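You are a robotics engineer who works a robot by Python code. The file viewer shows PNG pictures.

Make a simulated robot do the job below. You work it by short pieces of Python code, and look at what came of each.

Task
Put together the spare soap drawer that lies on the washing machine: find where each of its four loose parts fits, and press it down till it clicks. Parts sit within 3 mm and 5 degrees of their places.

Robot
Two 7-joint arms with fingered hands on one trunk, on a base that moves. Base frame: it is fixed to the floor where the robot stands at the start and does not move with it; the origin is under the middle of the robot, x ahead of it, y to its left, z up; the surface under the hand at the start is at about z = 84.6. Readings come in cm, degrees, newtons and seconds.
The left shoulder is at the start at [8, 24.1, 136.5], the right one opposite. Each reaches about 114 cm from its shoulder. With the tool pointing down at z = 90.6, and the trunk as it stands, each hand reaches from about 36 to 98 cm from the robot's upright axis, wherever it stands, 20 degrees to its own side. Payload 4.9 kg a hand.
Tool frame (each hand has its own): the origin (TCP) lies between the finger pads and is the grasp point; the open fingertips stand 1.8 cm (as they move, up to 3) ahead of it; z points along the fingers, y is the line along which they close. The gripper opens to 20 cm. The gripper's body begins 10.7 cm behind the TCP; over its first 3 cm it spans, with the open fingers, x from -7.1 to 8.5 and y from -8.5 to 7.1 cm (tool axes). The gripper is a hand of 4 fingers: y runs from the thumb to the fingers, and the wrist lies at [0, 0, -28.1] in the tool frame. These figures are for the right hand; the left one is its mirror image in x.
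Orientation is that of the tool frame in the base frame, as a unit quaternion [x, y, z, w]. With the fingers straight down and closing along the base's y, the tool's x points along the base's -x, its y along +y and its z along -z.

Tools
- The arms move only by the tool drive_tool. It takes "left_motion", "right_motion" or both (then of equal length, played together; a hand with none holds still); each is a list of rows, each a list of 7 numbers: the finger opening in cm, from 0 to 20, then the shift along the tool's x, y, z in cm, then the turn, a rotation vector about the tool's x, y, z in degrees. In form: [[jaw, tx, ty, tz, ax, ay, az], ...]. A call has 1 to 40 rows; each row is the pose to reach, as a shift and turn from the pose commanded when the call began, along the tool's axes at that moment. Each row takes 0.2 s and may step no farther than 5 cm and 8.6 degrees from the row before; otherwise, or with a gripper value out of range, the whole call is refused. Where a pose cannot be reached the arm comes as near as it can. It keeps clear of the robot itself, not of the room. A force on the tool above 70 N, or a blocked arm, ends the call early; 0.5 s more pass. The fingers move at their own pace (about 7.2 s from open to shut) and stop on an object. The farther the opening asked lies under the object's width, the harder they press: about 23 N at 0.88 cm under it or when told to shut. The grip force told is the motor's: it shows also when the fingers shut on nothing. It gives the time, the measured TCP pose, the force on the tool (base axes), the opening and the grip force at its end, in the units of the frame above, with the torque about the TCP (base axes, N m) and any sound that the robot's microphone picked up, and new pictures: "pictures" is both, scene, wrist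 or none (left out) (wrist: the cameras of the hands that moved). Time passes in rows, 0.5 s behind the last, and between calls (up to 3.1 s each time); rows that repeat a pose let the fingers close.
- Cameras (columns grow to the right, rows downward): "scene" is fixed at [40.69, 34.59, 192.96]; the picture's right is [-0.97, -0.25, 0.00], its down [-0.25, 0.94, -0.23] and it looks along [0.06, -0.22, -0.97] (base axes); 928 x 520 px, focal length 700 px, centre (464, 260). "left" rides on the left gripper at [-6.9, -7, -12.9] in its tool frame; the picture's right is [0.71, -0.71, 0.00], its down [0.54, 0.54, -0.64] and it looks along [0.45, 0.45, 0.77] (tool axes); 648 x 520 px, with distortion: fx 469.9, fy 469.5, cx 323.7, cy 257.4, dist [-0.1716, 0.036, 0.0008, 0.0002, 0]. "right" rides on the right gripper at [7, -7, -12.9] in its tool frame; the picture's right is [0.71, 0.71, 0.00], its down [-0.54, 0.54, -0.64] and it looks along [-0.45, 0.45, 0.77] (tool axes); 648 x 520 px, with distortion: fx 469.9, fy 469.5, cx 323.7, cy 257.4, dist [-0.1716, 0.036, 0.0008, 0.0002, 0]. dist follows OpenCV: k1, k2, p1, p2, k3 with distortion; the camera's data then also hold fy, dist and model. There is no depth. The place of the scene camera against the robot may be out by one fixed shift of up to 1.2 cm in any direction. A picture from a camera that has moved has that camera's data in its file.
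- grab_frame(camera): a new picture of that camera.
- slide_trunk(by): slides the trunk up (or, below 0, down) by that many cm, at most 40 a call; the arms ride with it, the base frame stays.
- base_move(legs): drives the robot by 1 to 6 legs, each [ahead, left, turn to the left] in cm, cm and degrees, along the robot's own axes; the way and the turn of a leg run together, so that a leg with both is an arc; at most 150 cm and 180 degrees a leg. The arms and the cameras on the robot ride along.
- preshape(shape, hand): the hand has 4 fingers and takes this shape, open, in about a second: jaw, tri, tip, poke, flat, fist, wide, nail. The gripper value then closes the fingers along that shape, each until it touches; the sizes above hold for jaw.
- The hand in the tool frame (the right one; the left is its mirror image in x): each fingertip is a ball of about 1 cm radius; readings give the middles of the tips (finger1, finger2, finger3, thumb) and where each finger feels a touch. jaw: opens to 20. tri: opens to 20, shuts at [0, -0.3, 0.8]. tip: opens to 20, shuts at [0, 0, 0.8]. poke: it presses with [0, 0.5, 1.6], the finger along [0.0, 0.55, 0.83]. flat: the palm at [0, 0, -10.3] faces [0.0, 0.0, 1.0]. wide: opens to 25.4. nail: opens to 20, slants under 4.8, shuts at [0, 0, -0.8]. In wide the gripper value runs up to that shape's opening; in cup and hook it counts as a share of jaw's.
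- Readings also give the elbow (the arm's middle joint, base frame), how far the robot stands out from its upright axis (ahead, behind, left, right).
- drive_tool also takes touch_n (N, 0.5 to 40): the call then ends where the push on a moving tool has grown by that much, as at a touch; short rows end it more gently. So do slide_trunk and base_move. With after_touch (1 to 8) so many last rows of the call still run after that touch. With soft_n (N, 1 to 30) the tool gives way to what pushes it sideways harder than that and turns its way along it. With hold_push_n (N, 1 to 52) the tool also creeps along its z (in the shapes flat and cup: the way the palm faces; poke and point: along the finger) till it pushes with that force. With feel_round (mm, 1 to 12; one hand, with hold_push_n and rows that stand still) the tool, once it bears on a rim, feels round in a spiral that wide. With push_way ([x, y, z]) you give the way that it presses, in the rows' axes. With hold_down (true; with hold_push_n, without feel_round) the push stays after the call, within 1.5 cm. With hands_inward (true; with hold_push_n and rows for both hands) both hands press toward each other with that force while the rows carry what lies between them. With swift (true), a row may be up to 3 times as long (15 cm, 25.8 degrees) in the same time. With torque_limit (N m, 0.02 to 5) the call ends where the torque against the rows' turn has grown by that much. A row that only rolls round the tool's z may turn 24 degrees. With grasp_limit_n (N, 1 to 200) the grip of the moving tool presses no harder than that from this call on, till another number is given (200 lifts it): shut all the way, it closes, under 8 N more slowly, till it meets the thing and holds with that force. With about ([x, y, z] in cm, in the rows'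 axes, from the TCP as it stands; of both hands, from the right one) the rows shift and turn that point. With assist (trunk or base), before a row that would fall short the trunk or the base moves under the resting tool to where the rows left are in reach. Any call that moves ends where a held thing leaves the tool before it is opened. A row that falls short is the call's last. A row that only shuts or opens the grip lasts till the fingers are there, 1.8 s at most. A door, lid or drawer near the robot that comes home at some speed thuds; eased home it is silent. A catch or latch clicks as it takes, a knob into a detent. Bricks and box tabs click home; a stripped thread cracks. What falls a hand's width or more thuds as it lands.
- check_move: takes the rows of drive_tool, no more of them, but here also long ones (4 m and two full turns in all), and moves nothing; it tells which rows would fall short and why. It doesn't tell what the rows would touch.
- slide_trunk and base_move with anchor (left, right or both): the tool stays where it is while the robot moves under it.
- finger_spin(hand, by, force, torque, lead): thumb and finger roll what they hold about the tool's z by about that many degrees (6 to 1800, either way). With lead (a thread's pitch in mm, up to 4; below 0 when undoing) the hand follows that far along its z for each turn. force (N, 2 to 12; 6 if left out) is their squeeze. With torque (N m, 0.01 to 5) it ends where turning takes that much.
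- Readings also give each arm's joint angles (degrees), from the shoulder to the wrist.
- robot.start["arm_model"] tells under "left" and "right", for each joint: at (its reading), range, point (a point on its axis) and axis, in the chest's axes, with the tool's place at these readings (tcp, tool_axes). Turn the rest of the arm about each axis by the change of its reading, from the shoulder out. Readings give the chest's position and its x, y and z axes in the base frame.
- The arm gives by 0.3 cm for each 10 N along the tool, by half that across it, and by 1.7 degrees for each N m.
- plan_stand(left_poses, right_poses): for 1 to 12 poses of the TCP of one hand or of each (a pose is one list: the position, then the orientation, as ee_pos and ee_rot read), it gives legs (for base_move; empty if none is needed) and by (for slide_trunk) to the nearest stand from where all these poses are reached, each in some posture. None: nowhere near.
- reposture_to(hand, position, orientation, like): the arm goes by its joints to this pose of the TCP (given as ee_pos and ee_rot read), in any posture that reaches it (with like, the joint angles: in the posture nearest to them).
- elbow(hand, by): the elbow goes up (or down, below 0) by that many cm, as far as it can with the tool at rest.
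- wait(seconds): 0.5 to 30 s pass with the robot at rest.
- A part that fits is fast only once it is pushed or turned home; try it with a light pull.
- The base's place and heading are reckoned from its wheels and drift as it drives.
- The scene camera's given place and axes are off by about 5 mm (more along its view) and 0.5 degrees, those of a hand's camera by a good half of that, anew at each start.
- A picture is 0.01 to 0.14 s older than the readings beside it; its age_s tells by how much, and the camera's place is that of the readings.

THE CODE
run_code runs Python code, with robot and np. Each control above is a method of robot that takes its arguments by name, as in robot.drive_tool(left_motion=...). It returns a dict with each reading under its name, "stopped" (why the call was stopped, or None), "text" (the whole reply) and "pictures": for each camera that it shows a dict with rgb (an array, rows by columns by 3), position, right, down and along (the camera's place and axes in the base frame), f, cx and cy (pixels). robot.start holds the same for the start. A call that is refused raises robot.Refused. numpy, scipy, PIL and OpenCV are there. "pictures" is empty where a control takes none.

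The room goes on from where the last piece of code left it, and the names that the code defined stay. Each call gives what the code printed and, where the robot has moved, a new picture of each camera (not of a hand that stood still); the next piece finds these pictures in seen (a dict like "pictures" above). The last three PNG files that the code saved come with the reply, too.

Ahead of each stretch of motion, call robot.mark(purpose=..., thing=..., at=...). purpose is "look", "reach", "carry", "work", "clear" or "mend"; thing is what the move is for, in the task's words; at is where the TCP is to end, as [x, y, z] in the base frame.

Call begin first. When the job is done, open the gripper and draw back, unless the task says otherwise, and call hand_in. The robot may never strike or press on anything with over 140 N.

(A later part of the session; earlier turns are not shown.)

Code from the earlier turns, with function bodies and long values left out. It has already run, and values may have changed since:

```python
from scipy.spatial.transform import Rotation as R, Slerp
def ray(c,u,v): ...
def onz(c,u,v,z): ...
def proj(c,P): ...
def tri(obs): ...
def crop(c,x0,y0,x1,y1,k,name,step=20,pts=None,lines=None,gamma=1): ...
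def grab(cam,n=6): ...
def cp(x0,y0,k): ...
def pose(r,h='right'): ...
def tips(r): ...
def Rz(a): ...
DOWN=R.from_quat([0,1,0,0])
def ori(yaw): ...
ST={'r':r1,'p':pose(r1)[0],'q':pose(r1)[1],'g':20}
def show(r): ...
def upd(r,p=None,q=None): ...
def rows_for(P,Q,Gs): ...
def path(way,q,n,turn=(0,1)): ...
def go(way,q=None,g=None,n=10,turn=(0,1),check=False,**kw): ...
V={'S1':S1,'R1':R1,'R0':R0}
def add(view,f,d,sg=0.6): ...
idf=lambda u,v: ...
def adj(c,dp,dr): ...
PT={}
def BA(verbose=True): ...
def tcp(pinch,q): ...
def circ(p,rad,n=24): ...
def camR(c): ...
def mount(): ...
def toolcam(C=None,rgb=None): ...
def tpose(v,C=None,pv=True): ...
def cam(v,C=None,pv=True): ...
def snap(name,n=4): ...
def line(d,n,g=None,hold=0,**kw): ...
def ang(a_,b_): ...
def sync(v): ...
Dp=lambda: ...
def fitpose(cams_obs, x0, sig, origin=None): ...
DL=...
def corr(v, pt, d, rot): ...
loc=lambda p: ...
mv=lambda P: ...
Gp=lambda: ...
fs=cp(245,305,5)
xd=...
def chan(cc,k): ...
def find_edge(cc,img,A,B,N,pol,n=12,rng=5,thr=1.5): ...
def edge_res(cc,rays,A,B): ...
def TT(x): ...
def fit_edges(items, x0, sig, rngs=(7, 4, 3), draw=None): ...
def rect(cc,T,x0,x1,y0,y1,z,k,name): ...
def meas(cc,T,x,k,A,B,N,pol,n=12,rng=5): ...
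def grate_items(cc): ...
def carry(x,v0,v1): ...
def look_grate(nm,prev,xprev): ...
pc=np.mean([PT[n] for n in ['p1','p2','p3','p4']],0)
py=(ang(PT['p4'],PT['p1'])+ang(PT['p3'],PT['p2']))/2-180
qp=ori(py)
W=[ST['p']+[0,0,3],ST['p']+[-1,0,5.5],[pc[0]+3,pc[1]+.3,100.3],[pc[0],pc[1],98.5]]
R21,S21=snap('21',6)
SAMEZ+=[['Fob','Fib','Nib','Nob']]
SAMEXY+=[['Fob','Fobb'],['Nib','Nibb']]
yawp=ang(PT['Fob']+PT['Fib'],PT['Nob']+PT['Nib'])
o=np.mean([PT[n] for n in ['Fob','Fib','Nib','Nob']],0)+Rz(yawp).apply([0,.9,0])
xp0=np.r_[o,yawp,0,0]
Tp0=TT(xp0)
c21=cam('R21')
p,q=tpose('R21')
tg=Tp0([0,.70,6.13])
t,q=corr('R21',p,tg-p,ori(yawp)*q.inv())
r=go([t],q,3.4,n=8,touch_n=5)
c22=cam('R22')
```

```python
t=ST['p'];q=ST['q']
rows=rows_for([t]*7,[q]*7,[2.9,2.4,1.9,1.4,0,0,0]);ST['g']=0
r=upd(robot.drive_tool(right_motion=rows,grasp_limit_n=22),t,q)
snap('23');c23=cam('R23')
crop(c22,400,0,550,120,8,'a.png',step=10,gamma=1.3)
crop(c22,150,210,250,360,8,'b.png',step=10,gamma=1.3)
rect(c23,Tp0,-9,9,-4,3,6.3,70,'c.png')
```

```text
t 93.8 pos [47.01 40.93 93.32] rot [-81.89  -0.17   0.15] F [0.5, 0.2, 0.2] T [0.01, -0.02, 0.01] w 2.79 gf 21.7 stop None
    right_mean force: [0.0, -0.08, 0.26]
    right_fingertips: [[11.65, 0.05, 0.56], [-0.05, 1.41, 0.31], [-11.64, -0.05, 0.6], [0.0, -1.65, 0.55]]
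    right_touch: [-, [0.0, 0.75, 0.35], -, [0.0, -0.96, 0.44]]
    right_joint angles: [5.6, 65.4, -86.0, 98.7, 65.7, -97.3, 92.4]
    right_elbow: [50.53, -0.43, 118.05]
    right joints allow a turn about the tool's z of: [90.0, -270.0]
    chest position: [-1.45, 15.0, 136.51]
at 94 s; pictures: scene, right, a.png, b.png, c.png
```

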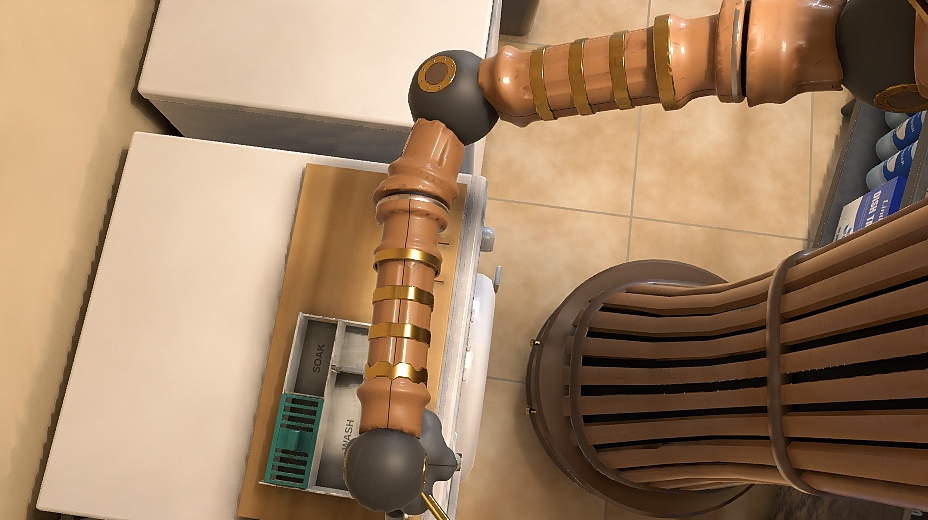

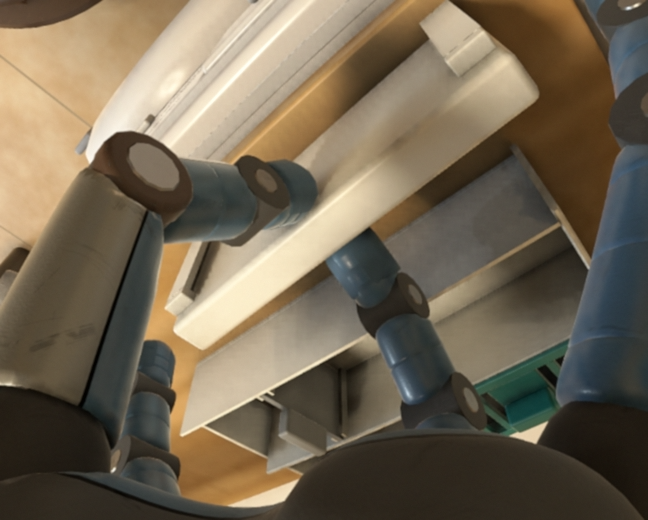

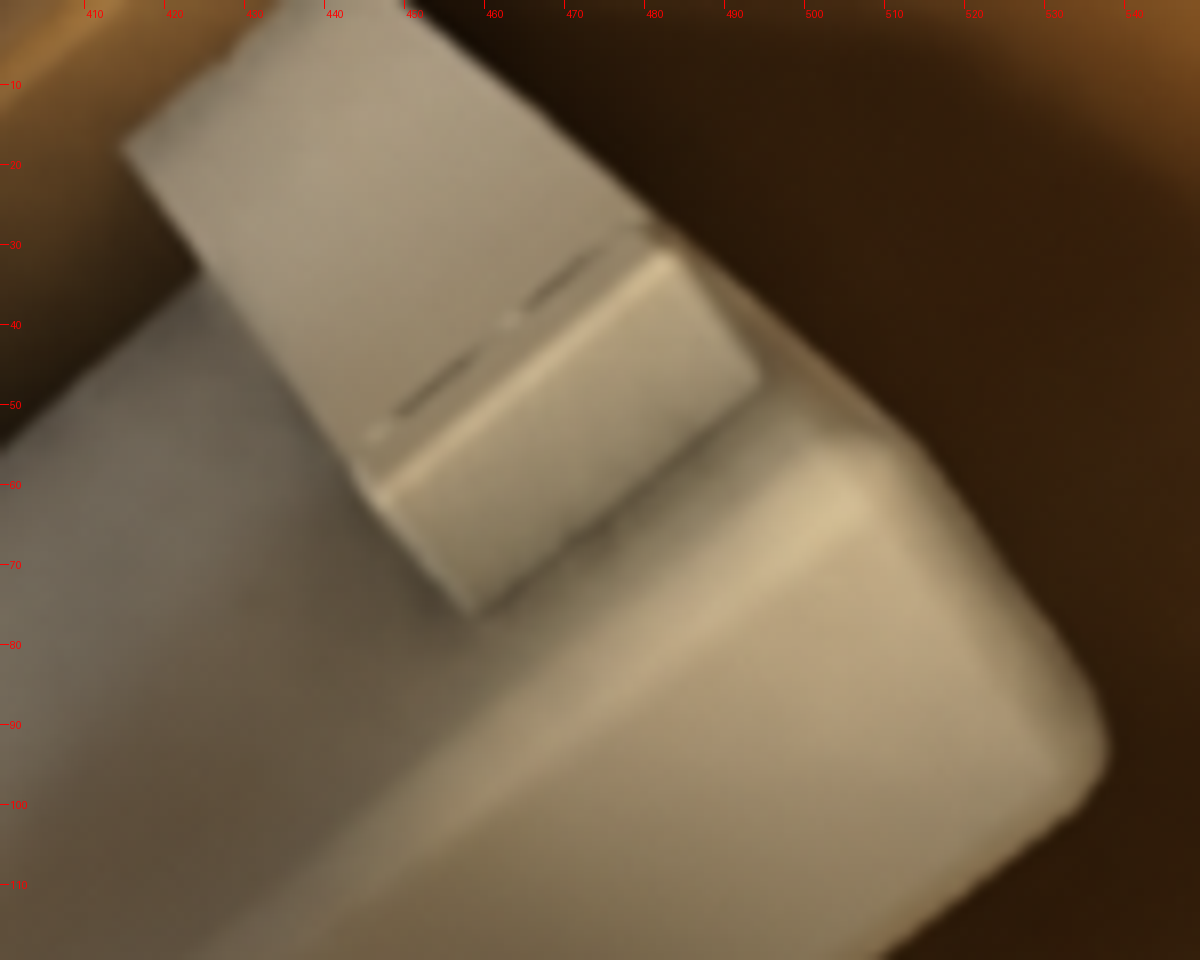

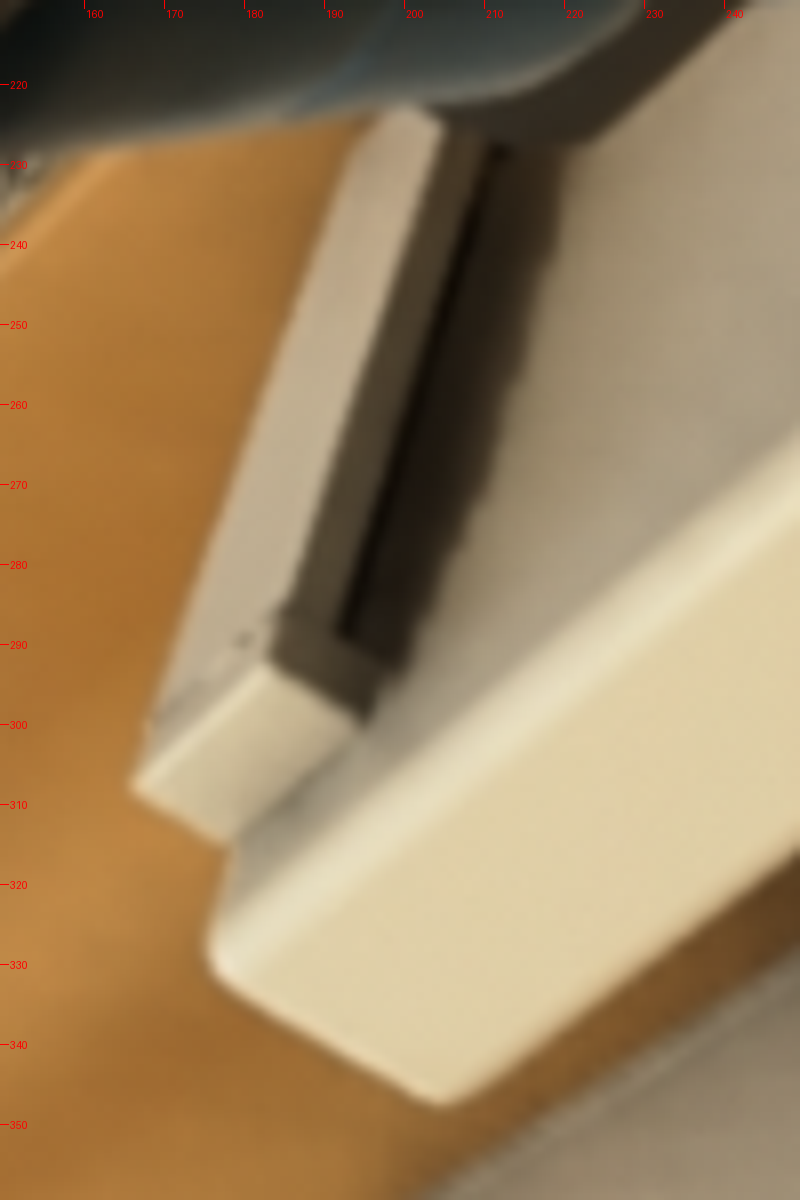

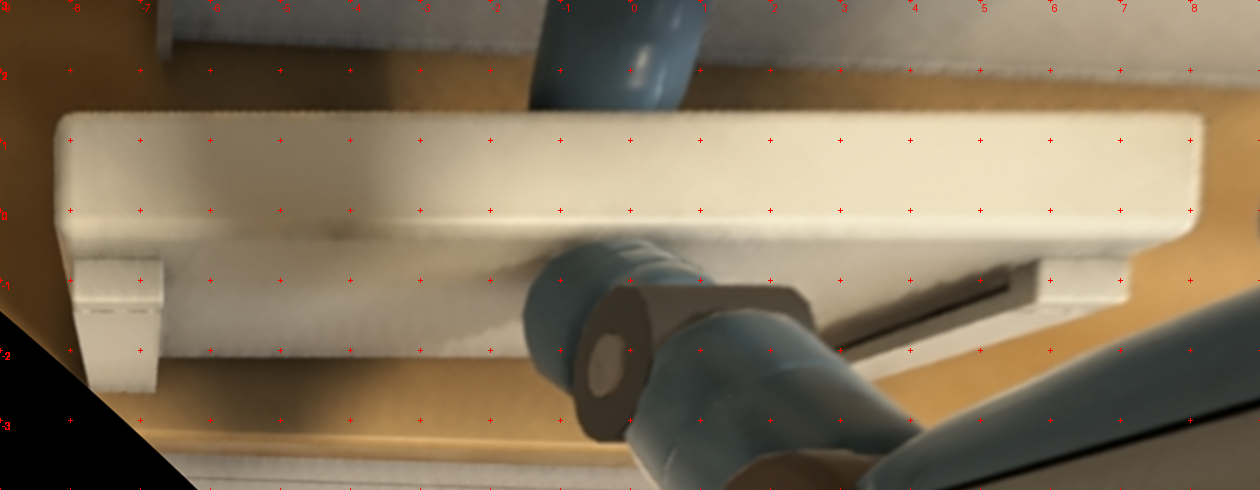

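```python
xd,Td=fitpose([(cam('S'),DL[n],fs(*p)) for n,p in {'backfar':(276,36),'flfar':(68,888),'midfront':(311,927),'crossfar':(197,436),'crossmid':(396,465)}.items()],xd,[1,1,.02,2,.05,.05])
tg=Td([2.91,18.0,8.1]);print(tg)
sync('R23')
qf=Rz(xd[3])*R.from_euler('x',-1.5,degrees=True)*DOWN
W=[ST['p']+[0,0,5],ST['p']+[0,0,9.5],tg+[-3,-1.5,2.2],tg]
robot.mark(purpose="carry",thing="white front panel",at=[tg[0],tg[1],94.4])
go(W,qf,0,n=28,turn=(.3,1),check=True)
r=go(W,qf,0,n=28,turn=(.3,1))
snap('24',6);c24=cam('R24')
crop(c24,340,0,550,160,6,'a.png',step=10,gamma=1.3)
crop(c24,120,120,330,360,5,'b.png',step=10,gamma=1.3)
crop(V['S24'],225,305,445,520,5,'c.png')
```

```text
pose [57.62 31.73 92.36  5.63 -0.    0.  ] sd [0.06 0.05 0.02 0.26 0.05 0.05] res [-0.4  0.2  0.4 -0.5 -0.5 -0.6 -0.1  0.3  0.5  0.7]
[ 58.75  49.93 100.46]
every row is in reach
right fingertips at the last pose, as now bent (base frame): [[47.2, 48.7, 99.9], [58.6, 51.3, 100.2], [70.3, 51.1, 100.0], [58.9, 48.2, 100.1]]
t 99.9 pos [ 58.59  49.96 100.41] rot [ 5.73 -0.27 -1.39] F [-0.5, 0.1, -1.6] T [0.02, 0.02, -0.02] w 2.77 gf 21.6 stop None
    right_fingertips: [[11.65, 0.05, 0.56], [0.02, 1.53, 0.41], [-11.64, -0.05, 0.6], [0.0, -1.65, 0.55]]
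    right_touch: [-, [0.0, 0.8, 0.4], -, [-0.02, -0.96, 0.36]]
    right_joint angles: [-7.2, 80.6, -86.1, 69.3, 79.1, -91.3, -9.7]
    right_elbow: [51.0, 9.3, 129.64]
    right joints allow a turn about the tool's z of: [200.0, -160.0]
    chest position: [-1.43, 15.08, 136.43]
at 100 s; pictures: scene, right, a.png, b.png, c.png
```

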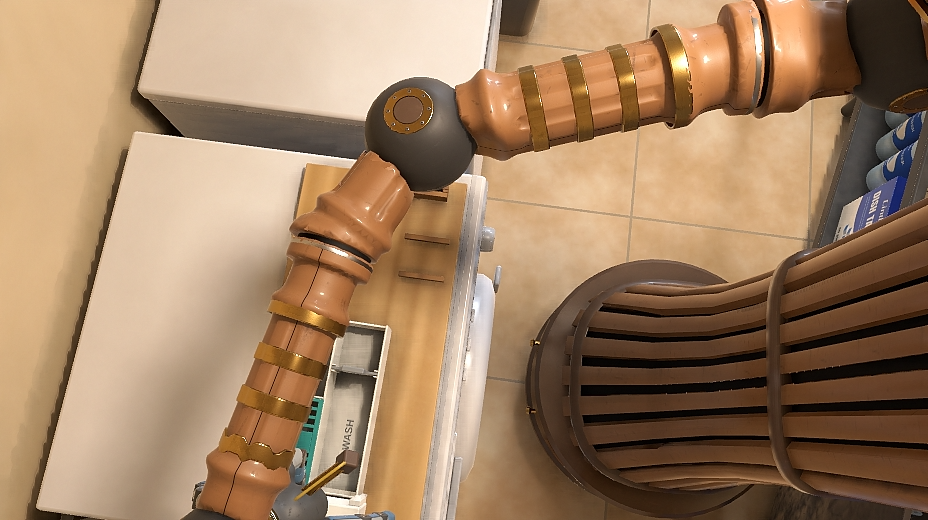

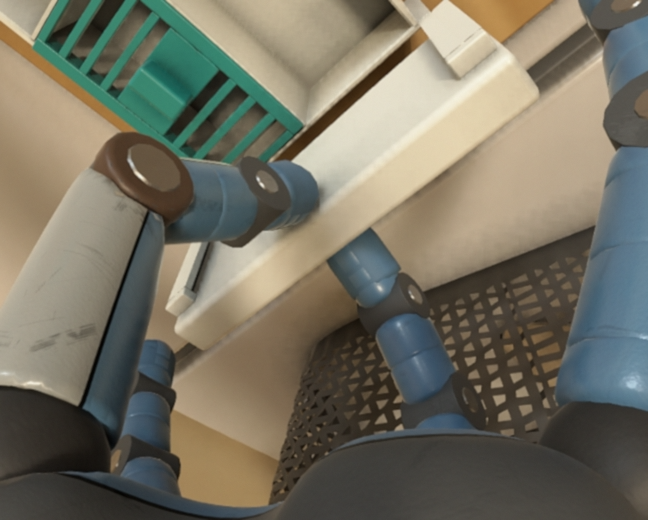

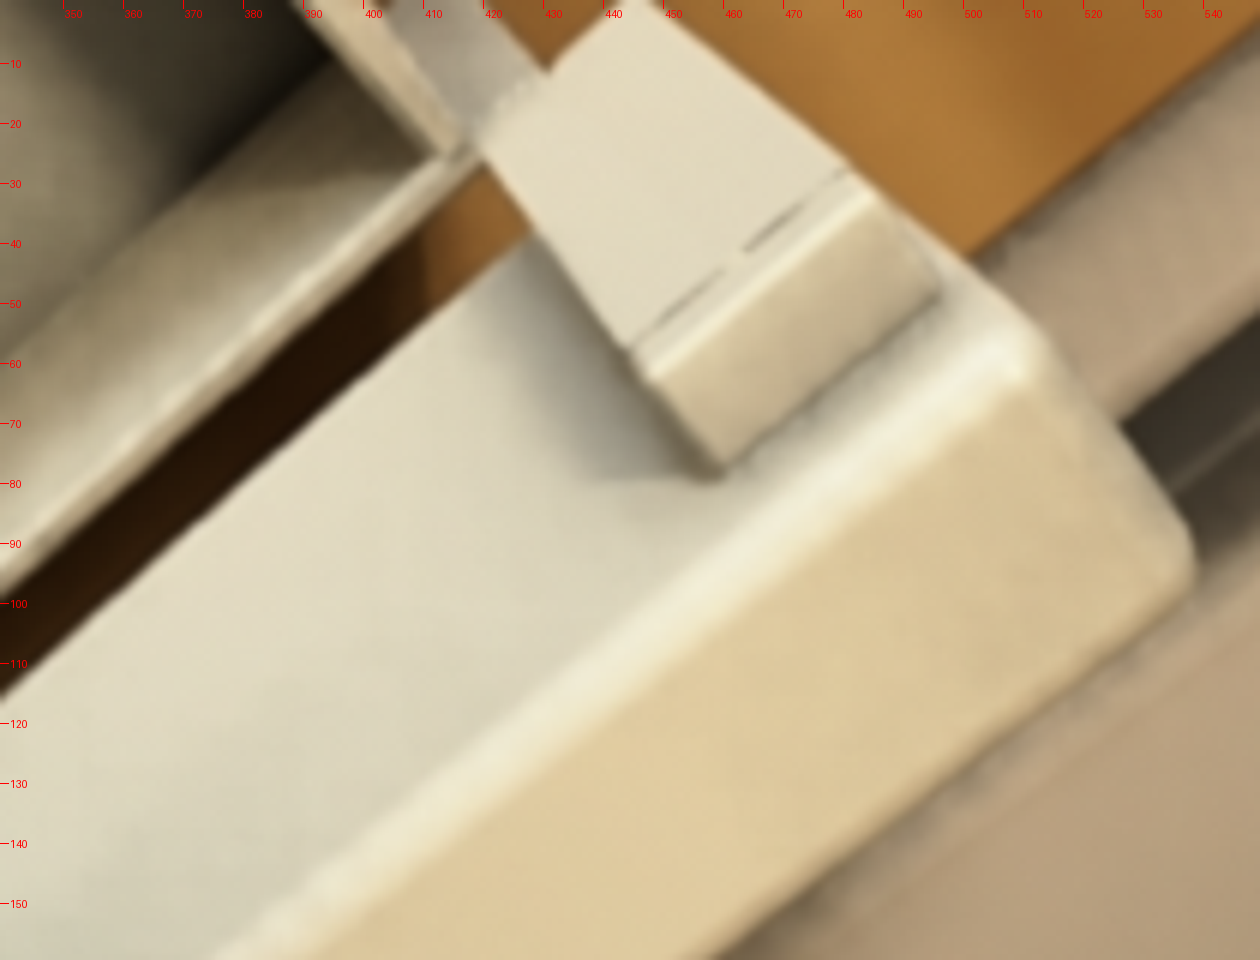

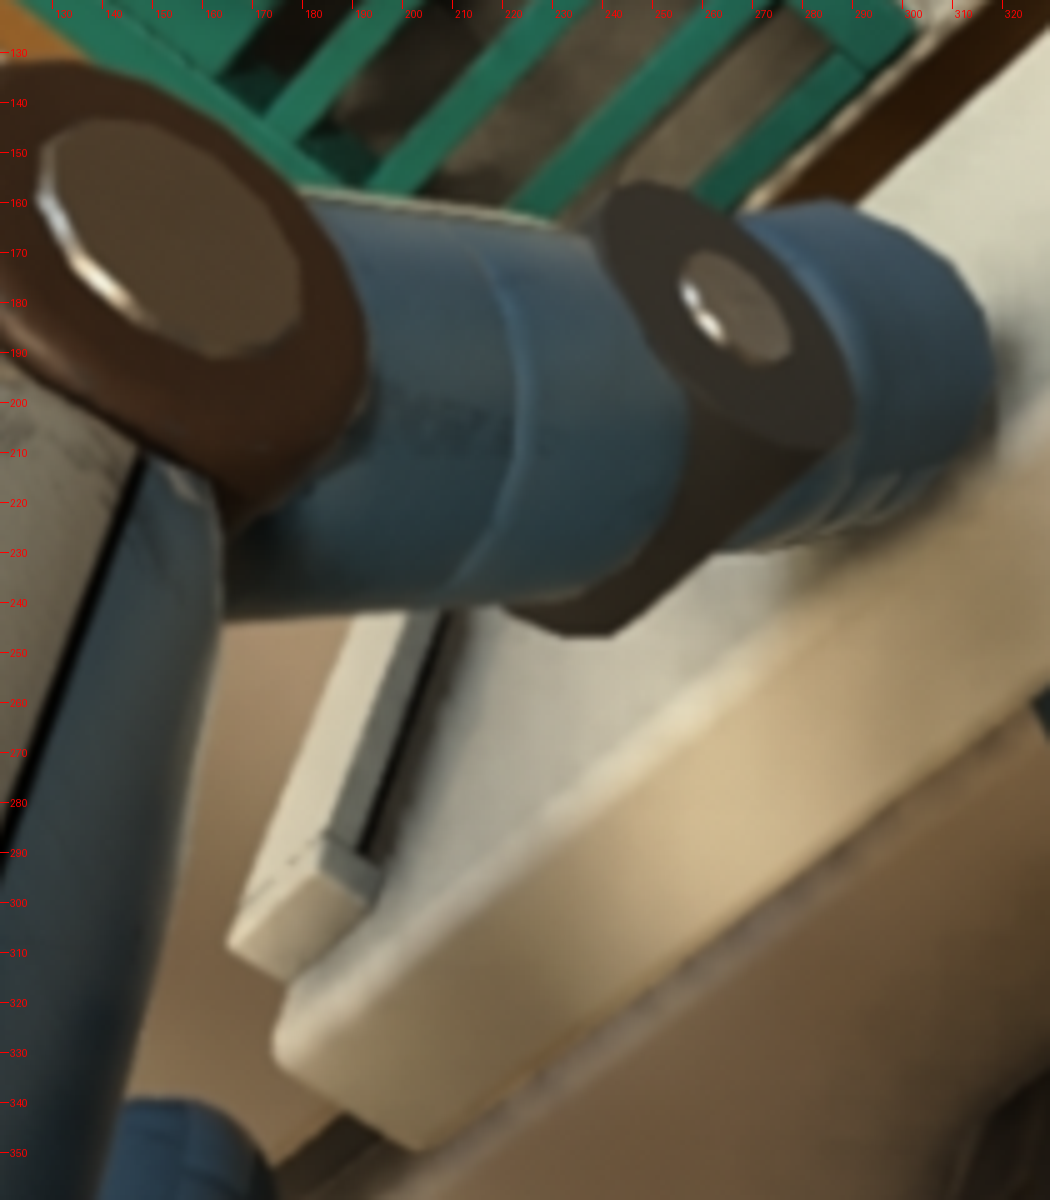

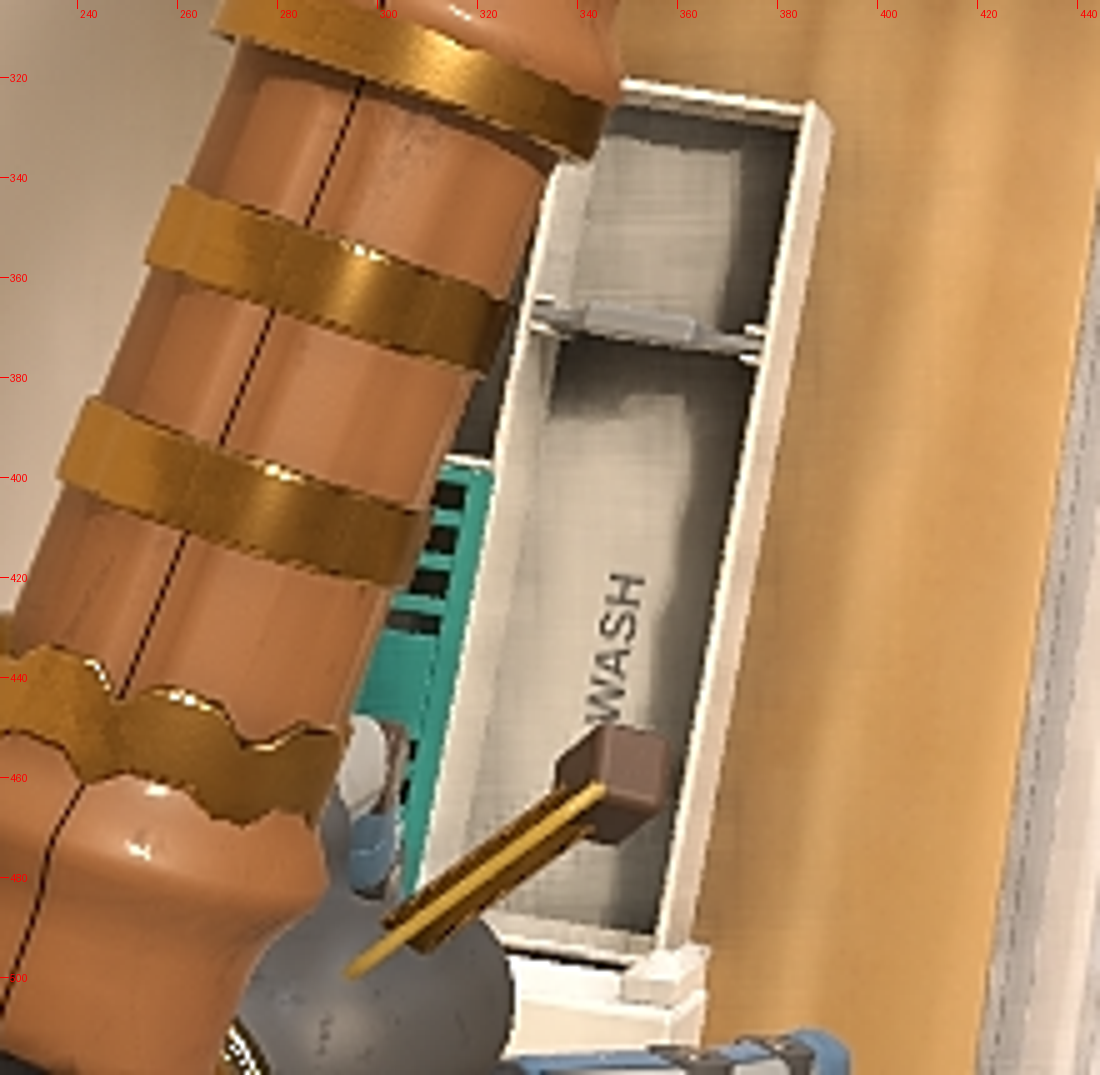

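```python
PE=[([-7.5,1.49,6.3],[-1.5,1.49,6.3],[0,1,0],-1,10),([1.5,1.49,6.3],[7.5,1.49,6.3],[0,1,0],0,8),
([-6.3,-.21,0],[0,-.21,0],[0,-1,0],-1,16),
([-6.62,-.9,.3],[-6.62,-.9,1.6],[1,0,0],-1,6),
([-7.35,-.9,0],[-7.75,-.9,0],[0,-1,0],-1,5),
([-7.92,-.9,1.2],[-7.92,-.9,4],[-1,0,0],-1,8),
([6.62,-.9,2.2],[6.62,-.9,5],[-1,1,0],-1,8),
([7.92,-.9,2],[7.92,-.9,5.2],[1,-1,0],-1,8),
([6.62,-.8,5.62],[6.62,-.4,5.62],[-1,0,0],-1,4),
([7.92,-.8,5.62],[7.92,-.4,5.62],[1,0,0],-1,4),
([8.1,.1,6.3],[8.1,.7,6.3],[1,0,0],-1,5),
([-8.15,.6,6.1],[-8.15,1.1,6.1],[-1,0,0],-1,5),
([-6.62,-.85,5.62],[-6.62,-.4,5.62],[1,0,0],-1,4)]
def panel_items(cc,E): return [(cc,'blue',*e) for e in E]
x22,T22=fit_edges(panel_items(c22,PE),xp0,[1,1,1,1,.1,.1],rngs=(6,4,3))
PE2=[]
for A,B,N,pol,n in PE:
    A=np.array(A,float);B=np.array(B,float)
    e=find_edge(c22,chan(c22,'blue'),T22(A),T22(B),T22(N)-x22[:3],pol,n,3)
    nrm=np.cross(T22(A)-c22['position'],T22(B)-c22['position']);nrm/=np.linalg.norm(nrm)
    dd=np.median([ray(c22,*p)[1]@nrm for p in e])*np.linalg.norm(T22((A+B)/2)-c22['position'])
    dl=R.from_euler('ZYX',x22[3:],degrees=True).inv().apply(nrm*dd);print(dl,end=' ')
    PE2.append((A+dl,B+dl,N,pol,n))
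print()
x23,T23=fit_edges(panel_items(c23,PE2),x22,[1,1,1,5,5,5],rngs=(8,4,3))
x24,T24=fit_edges(panel_items(c24,PE2),carry(x23,'R23','R24'),[1,1,1,5,5,5],rngs=(4,3,2.5))
def gi2(cc):
    L=[(cc,'green',[3,-5.7,0],[3,1.5,0],[1,0,0],-1,16)]
    for y in(-1.7,1.65,2.75,3.95,5.1):L.append((cc,'green',[-2.3,y-.1,0],[-2.3,y+.1,0],[1,0,0],-1,3))
    for y in(2.39,3.58,4.77,5.95):L.append((cc,'green',[-2,y,0],[.3,y,0],[0,1,0],-1,8))
    return L
xg24,_=fit_edges(gi2(c24),np.r_[Td([6.35,10.8,.42]),xd[3],0,0],[1,1,1,2,.1,.1],rngs=(7,4,3))
print('grate',Rz(-xd[3]).apply(xg24[:3]-xd[:3]))
def flange(cc,z):
    return [meas(cc,Td,xd,'blue',[x,17.05,z],[x+1.5,17.05,z],[0,1,0],-1,8,4) for x in(-3,-1,1.3)],meas(cc,Td,xd,'blue',[-3.3,15.8,z],[-3.3,16.6,z],[1,0,0],-1,6)
for z in(0,.12):print(z,flange(c24,z))
locd=lambda p:Rz(-xd[3]).apply(p-xd[:3])
print('panel',[locd(T24(p)) for p in ([-6.62,-.9,0],[6.62,-.9,0],[-6.62,-.25,0],[6.62,-.25,0])])
print('lip thickness',[R.from_euler('ZYX',x22[3:],degrees=True).inv().apply(onz(c22,*cp(150,210,8)(*p),x22[2]+z)-x22[:3]) for p,z in[((265,660),5.62),((366,726),5.62),((286,603),5.25),((338,637),5.25)]])
```

```text
pose [ 46.28  40.88  87.16 -81.3    0.03  -0.02] sd [0.01 0.01 0.01 0.07 0.1  0.07] n 91 med 0.1859123149158496
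[(10, -0.0), (8, -0.1), (16, -0.0), (6, 1.8), (1, -1.2), (6, -0.9), (8, -0.3), (8, 0.7), (4, -1.2), (4, -0.0), (5, 0.1), (5, -0.0), (4, 1.8)]
[-0.  0.  0.] [0. 0. 0.] [0. 0. 0.] [ 0.07 -0.01  0.  ] [ 0.   -0.05 -0.01] [-0.03 -0.01  0.  ] [-0.01  0.01 -0.  ] [ 0.01 -0.03  0.  ] [-0.04 -0.   -0.04] [-0. -0. -0.] [0. 0. 0.] [-0.  0.  0.] [0.06 0.   0.  ] 
pose [ 46.51  40.9   87.24 -81.52  -0.07   2.76] sd [0.01 0.01 0.01 0.06 0.11 0.09] n 94 med 0.0785547801045227
[(10, -0.1), (8, 0.1), (16, 0.0), (6, 0.1), (3, 0.1), (7, -0.0), (8, 0.0), (8, -0.0), (4, 0.1), (4, 0.0), (5, -0.0), (5, -0.1), (4, 0.1)]
pose [58.66 49.22 94.38  6.03 -0.64  0.48] sd [0.01 0.01 0.01 0.06 0.12 0.11] n 94 med 0.11287182316659253
[(10, -0.1), (8, 0.1), (16, 0.0), (6, -0.2), (3, -0.1), (7, 0.1), (8, 0.1), (8, -0.1), (4, -0.1), (4, 0.4), (5, -0.2), (5, 0.2), (4, -0.2)]
pose [62.71 43.08 92.7   6.12  0.03  0.  ] sd [0.03 0.01 0.05 0.13 0.1  0.1 ] n 68 med 0.06959561773719092
[(16, 0.0), (3, 0.1), (3, 0.1), (3, 0.1), (3, 0.1), (3, -0.1), (8, 0.0), (8, 0.1), (8, 0.0), (7, -0.2)]
grate [ 6.18 10.8   0.33]
0 ([(17.05, 0.01, 8), (17.066, 0.0, 8), (17.068, 0.0, 8)], (-3.441, 0.01, 6))
0.12 ([(17.018, 0.01, 8), (17.034, 0.0, 8), (17.035, 0.0, 8)], (-3.447, 0.01, 6))
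panel [array([-3.86, 16.35,  1.94]), array([ 9.38, 16.45,  2.08]), array([-3.87, 17.  ,  1.94]), array([ 9.37, 17.1 ,  2.09])]
lip thickness [array([ 6.54, -0.92,  5.62]), array([ 6.56, -0.28,  5.62]), array([ 6.48, -0.94,  5.25]), array([ 6.49, -0.6 ,  5.25])]
at 100 s; pictures: none, as the robot has not moved
```

```python
rot=Rz(6.03)*R.from_euler('ZYX',x24[3:],degrees=True).inv()
t,q=corr('R24',T24([0,-.425,0]),Rz(6).apply([.03,.04,-1.68]),rot)
r=go([t],q,0,n=6,touch_n=4)
def look_panel(nm,prev,xprev):
    snap(nm,5);cc=cam('R'+nm)
    x,T=fit_edges(panel_items(cc,PE2),carry(xprev,prev,'R'+nm),[1,1,1,5,5,5],rngs=(4,3,2.5))
    xg_,_=fit_edges(gi2(cc),xg24,[1,1,1,2,.1,.1],rngs=(7,4,3))
    print('grate',locd(xg_[:3]));z=locd(xg_[:3])[2]-.3
    print('flange',z,flange(cc,z))
    print('slot',[locd(T(p)) for p in ([-6.55,-.425,0],[6.55,-.425,0])])
    crop(cc,280,0,550,180,4.8,'a.png',step=10,gamma=1.3)
    return x,T
x25,T25=look_panel('25','R24',x24)
```

```text
t 101.5 pos [58.82 50.1  98.97] rot [ 5.83  0.88 -1.56] F [0.7, -0.1, 0.2] T [-0.03, 0.02, -0.03] w 2.77 gf 21.8 stop None
    right_fingertips: [[11.65, 0.05, 0.56], [0.02, 1.53, 0.41], [-11.64, -0.05, 0.6], [0.0, -1.65, 0.55]]
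    right_touch: [-, [-0.04, 0.86, 0.37], -, [-0.03, -1.06, 0.39]]
    right_joint angles: [-8.2, 79.5, -86.0, 66.6, 79.0, -91.0, -11.4]
    right_elbow: [50.33, 9.89, 128.74]
    right joints allow a turn about the tool's z of: [190.0, -160.0]
    chest position: [-1.42, 15.09, 136.43]
pose [58.83 49.42 92.92  5.99  0.48 -0.11] sd [0.01 0.01 0.01 0.06 0.11 0.1 ] n 94 med 0.09708964879371787
[(10, 0.0), (8, -0.1), (16, -0.0), (6, -0.1), (3, -0.1), (7, -0.0), (8, 0.2), (8, -0.1), (4, -0.3), (4, 0.3), (5, -0.1), (5, 0.3), (4, -0.2)]
pose [62.79 43.16 92.84  6.13  0.03 -0.01] sd [0.02 0.01 0.05 0.13 0.1  0.1 ] n 61 med 0.04079311825503851
[(12, 0.0), (3, 0.1), (3, -0.0), (3, -0.0), (3, 0.0), (3, -0.1), (8, -0.1), (8, 0.1), (8, 0.0), (4, -0.3)]
grate [ 6.26 10.87  0.48]
flange 0.18113854098448884 ([(17.103, 0.01, 8), (17.115, 0.0, 8), (17.125, 0.0, 8)], (-3.352, 0.01, 6))
slot [array([-3.61, 17.02,  0.62]), array([ 9.49, 17.1 ,  0.51])]
at 102 s; pictures: scene, right, a.png
```

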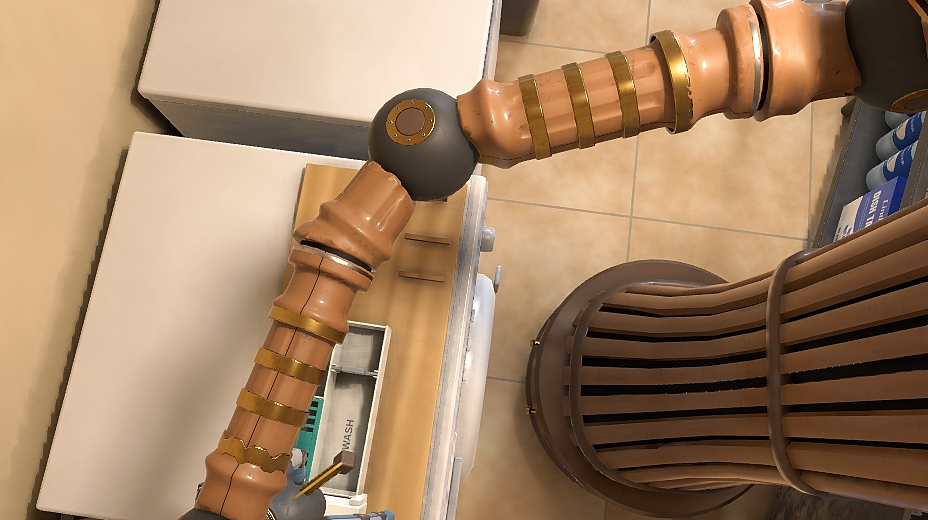

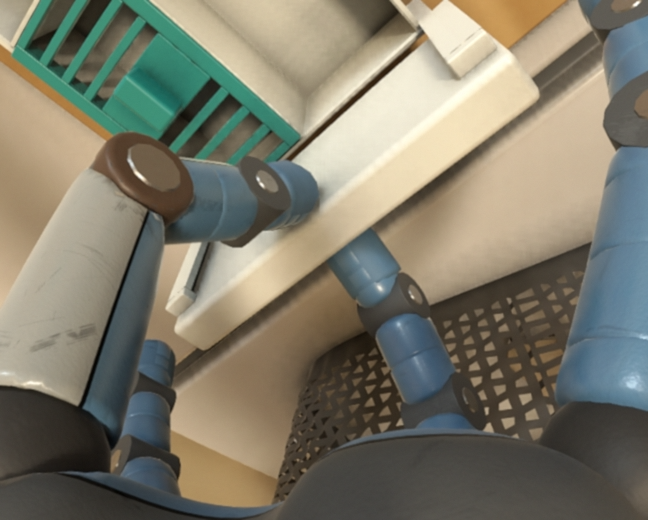

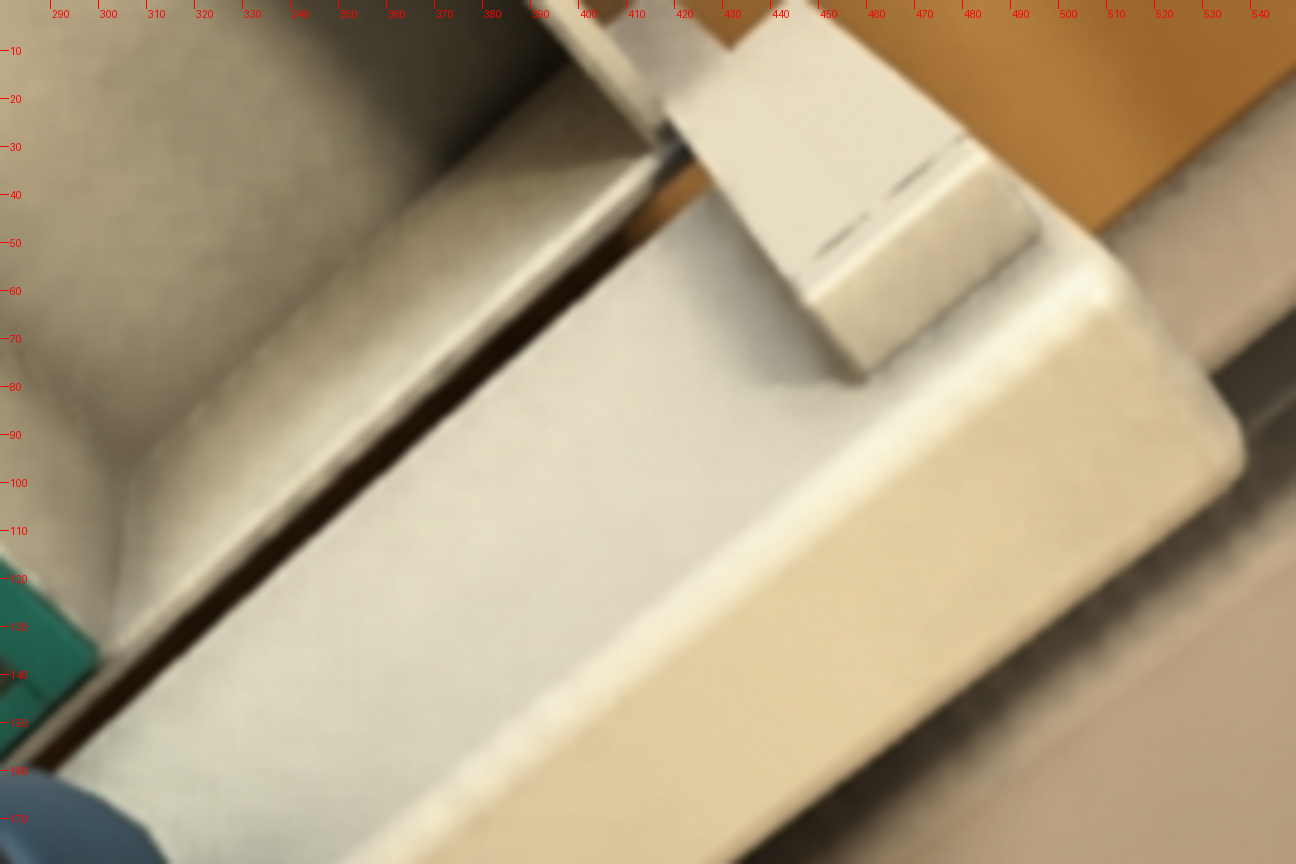

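```python
p0=ST['p'].copy();q=ST['q'];d=Rz(6).apply([-.05,-.08,0])
P=[p0+d+[0,0,-dz] for dz in np.r_[0.03,0.12,0.22,.32,.43,.55,.68,.82,1.0,1.2,np.arange(1.5,4.0,.3),4.15,4.3,4.38]]
r=upd(robot.drive_tool(right_motion=rows_for(P,[q]*len(P),[0]*len(P)),touch_n=3.5),P[-1],q)
x26,T26=look_panel('26','R25',x25)
```

```text
t 106.2 pos [58.87 50.08 94.57] rot [ 5.72  0.88 -1.56] F [-0.2, 0.0, -0.6] T [-0.02, 0.0, -0.02] w 2.77 gf 21.7 stop None
    right_fingertips: [[11.65, 0.05, 0.56], [0.02, 1.53, 0.41], [-11.64, -0.05, 0.6], [0.0, -1.65, 0.55]]
    right_touch: [-, [-0.01, 0.82, 0.35], -, [-0.04, -1.11, 0.4]]
    right_joint angles: [-8.5, 77.0, -88.0, 65.1, 77.6, -87.8, -12.1]
    right_elbow: [50.32, 10.29, 126.43]
    right joints allow a turn about the tool's z of: [190.0, -160.0]
    chest position: [-1.44, 15.08, 136.4]
pose [58.74 49.42 88.59  6.01  0.96  1.33] sd [0.01 0.01 0.02 0.09 0.13 0.16] n 87 med 0.25106776490918437
[(10, 0.0), (8, -0.1), (13, -0.6), (6, -0.0), (4, -1.4), (8, -0.0), (5, 0.1), (5, 0.1), (4, 0.1), (4, 0.4), (5, -0.4), (5, 0.2), (4, -0.4)]
pose [62.85 43.11 92.85  6.07  0.03  0.01] sd [0.03 0.02 0.05 0.19 0.1  0.1 ] n 33 med 0.07106412136211304
[(7, -0.0), (3, -0.0), (3, 0.1), (3, -0.0), (1, -0.1), (4, -0.1), (1, 1.1), (5, -0.3)]
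grate [ 6.32 10.81  0.49]
flange 0.18573152402519783 ([(17.027, 0.04, 8), (16.937, 0.04, 8), (16.934, 0.03, 8)], (-3.266, 0.0, 6))
slot [array([-3.7 , 17.03, -3.67]), array([ 9.4 , 17.12, -3.89])]
at 106 s; pictures: scene, right, a.png
```

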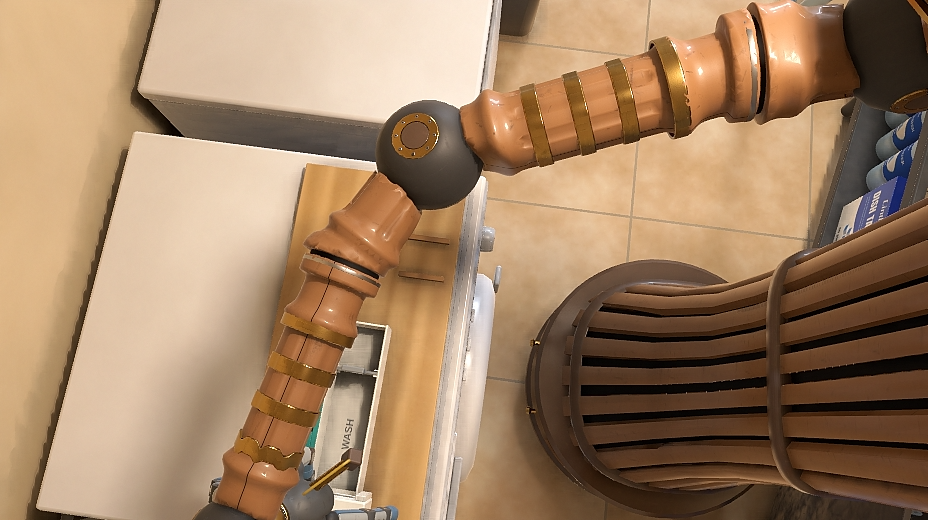

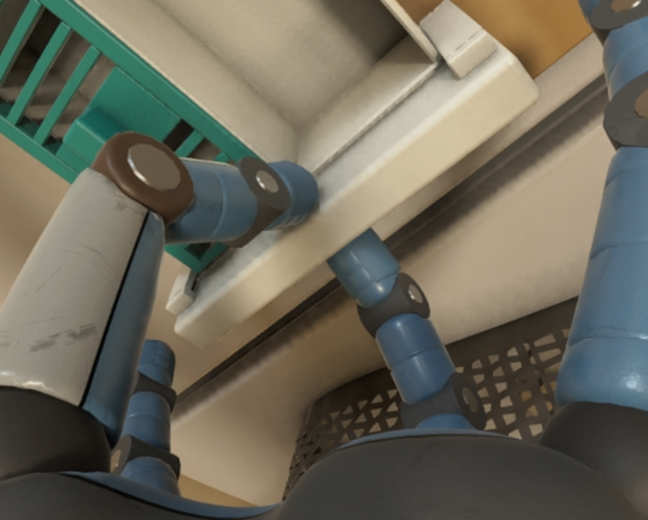

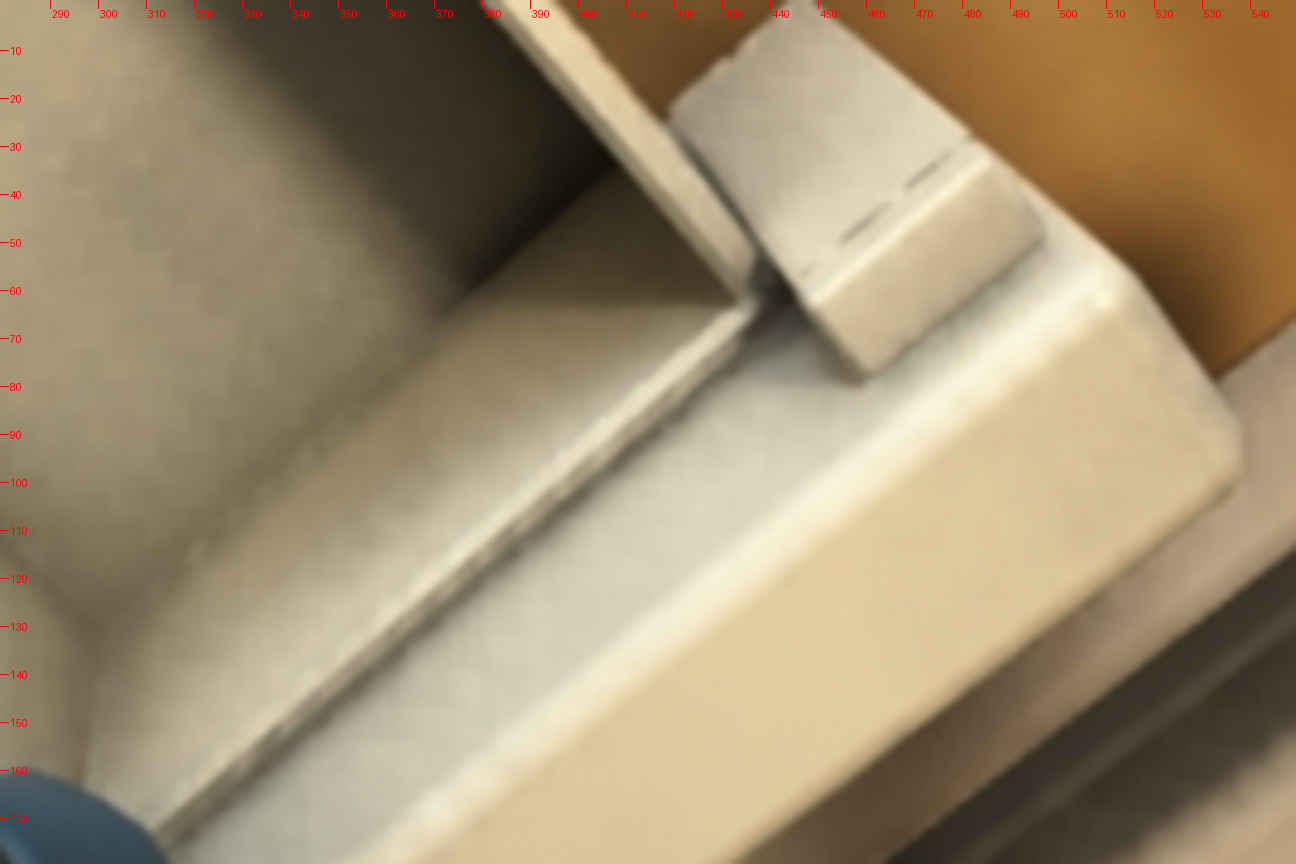

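```python
crop(cam('R26'),150,225,270,360,8,'a.png',step=10,gamma=.9)
```

```text
at 106 s; pictures: a.png
```

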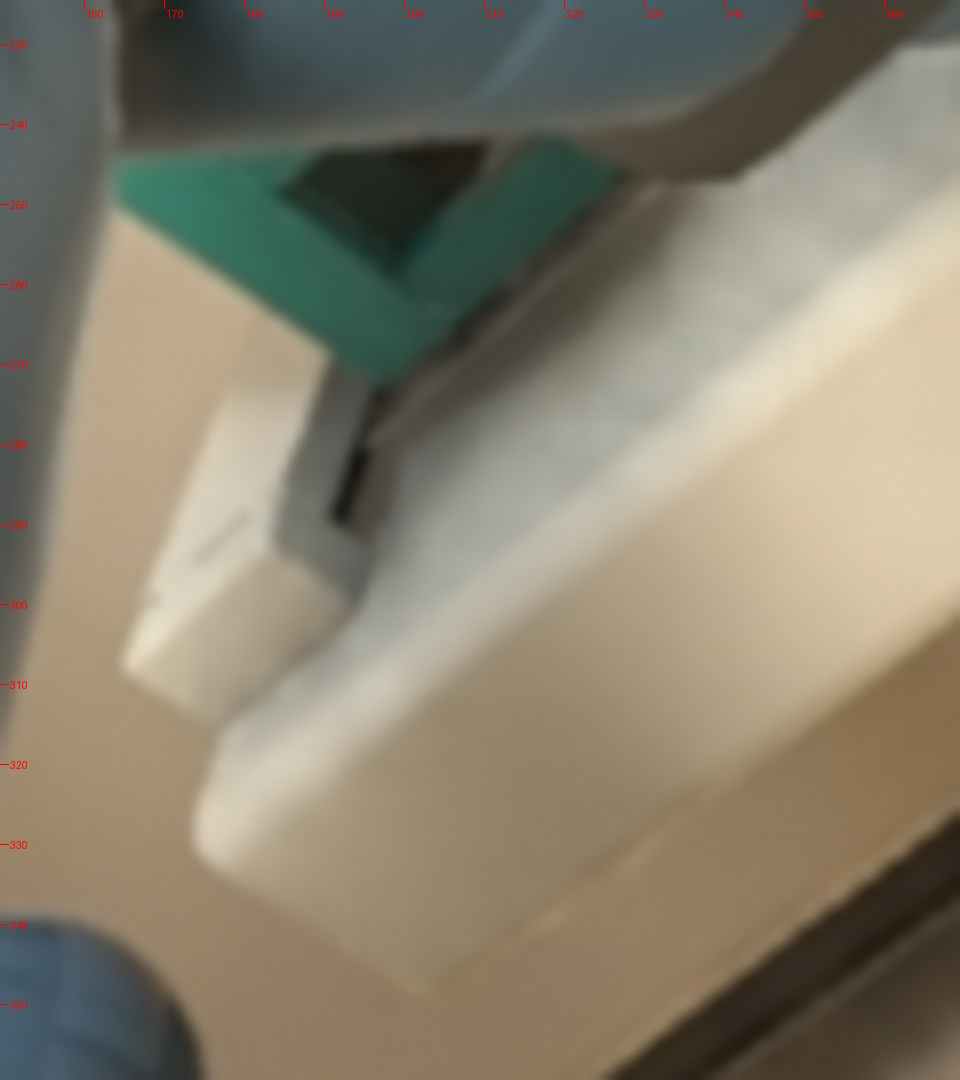

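```python
robot.mark(purpose="clear",thing="white front panel",at=[58.85,50.05,94.7])
r=line([0,0,.1],1,g=3.3,hold=3,pictures='both')
snap('27');c27=cam('R27')
PE3=[PE2[i] for i in (0,1,4,5,8,9,10,11,12)]
crop(c27,130,0,560,370,3,'a.png',step=10,gamma=1.3)
```

```text
t 107.8 pos [58.85 50.11 94.66] rot [ 5.83  0.88 -1.56] F [0.5, 0.4, -0.8] T [0.01, 0.02, 0.01] w 3.28 gf 0.1 stop None
    right_mean force: [-0.18, -0.2, -0.02]
    right_fingertips: [[11.65, 0.05, 0.56], [-0.04, 1.77, 0.4], [-11.64, -0.05, 0.6], [-0.01, -1.98, 0.4]]
    right_joint angles: [-8.6, 77.0, -88.0, 65.1, 77.6, -87.9, -12.0]
    right_elbow: [50.06, 10.15, 126.57]
    right joints allow a turn about the tool's z of: [190.0, -160.0]
    chest position: [-1.44, 15.07, 136.4]
at 108 s; pictures: scene, right, a.png
```

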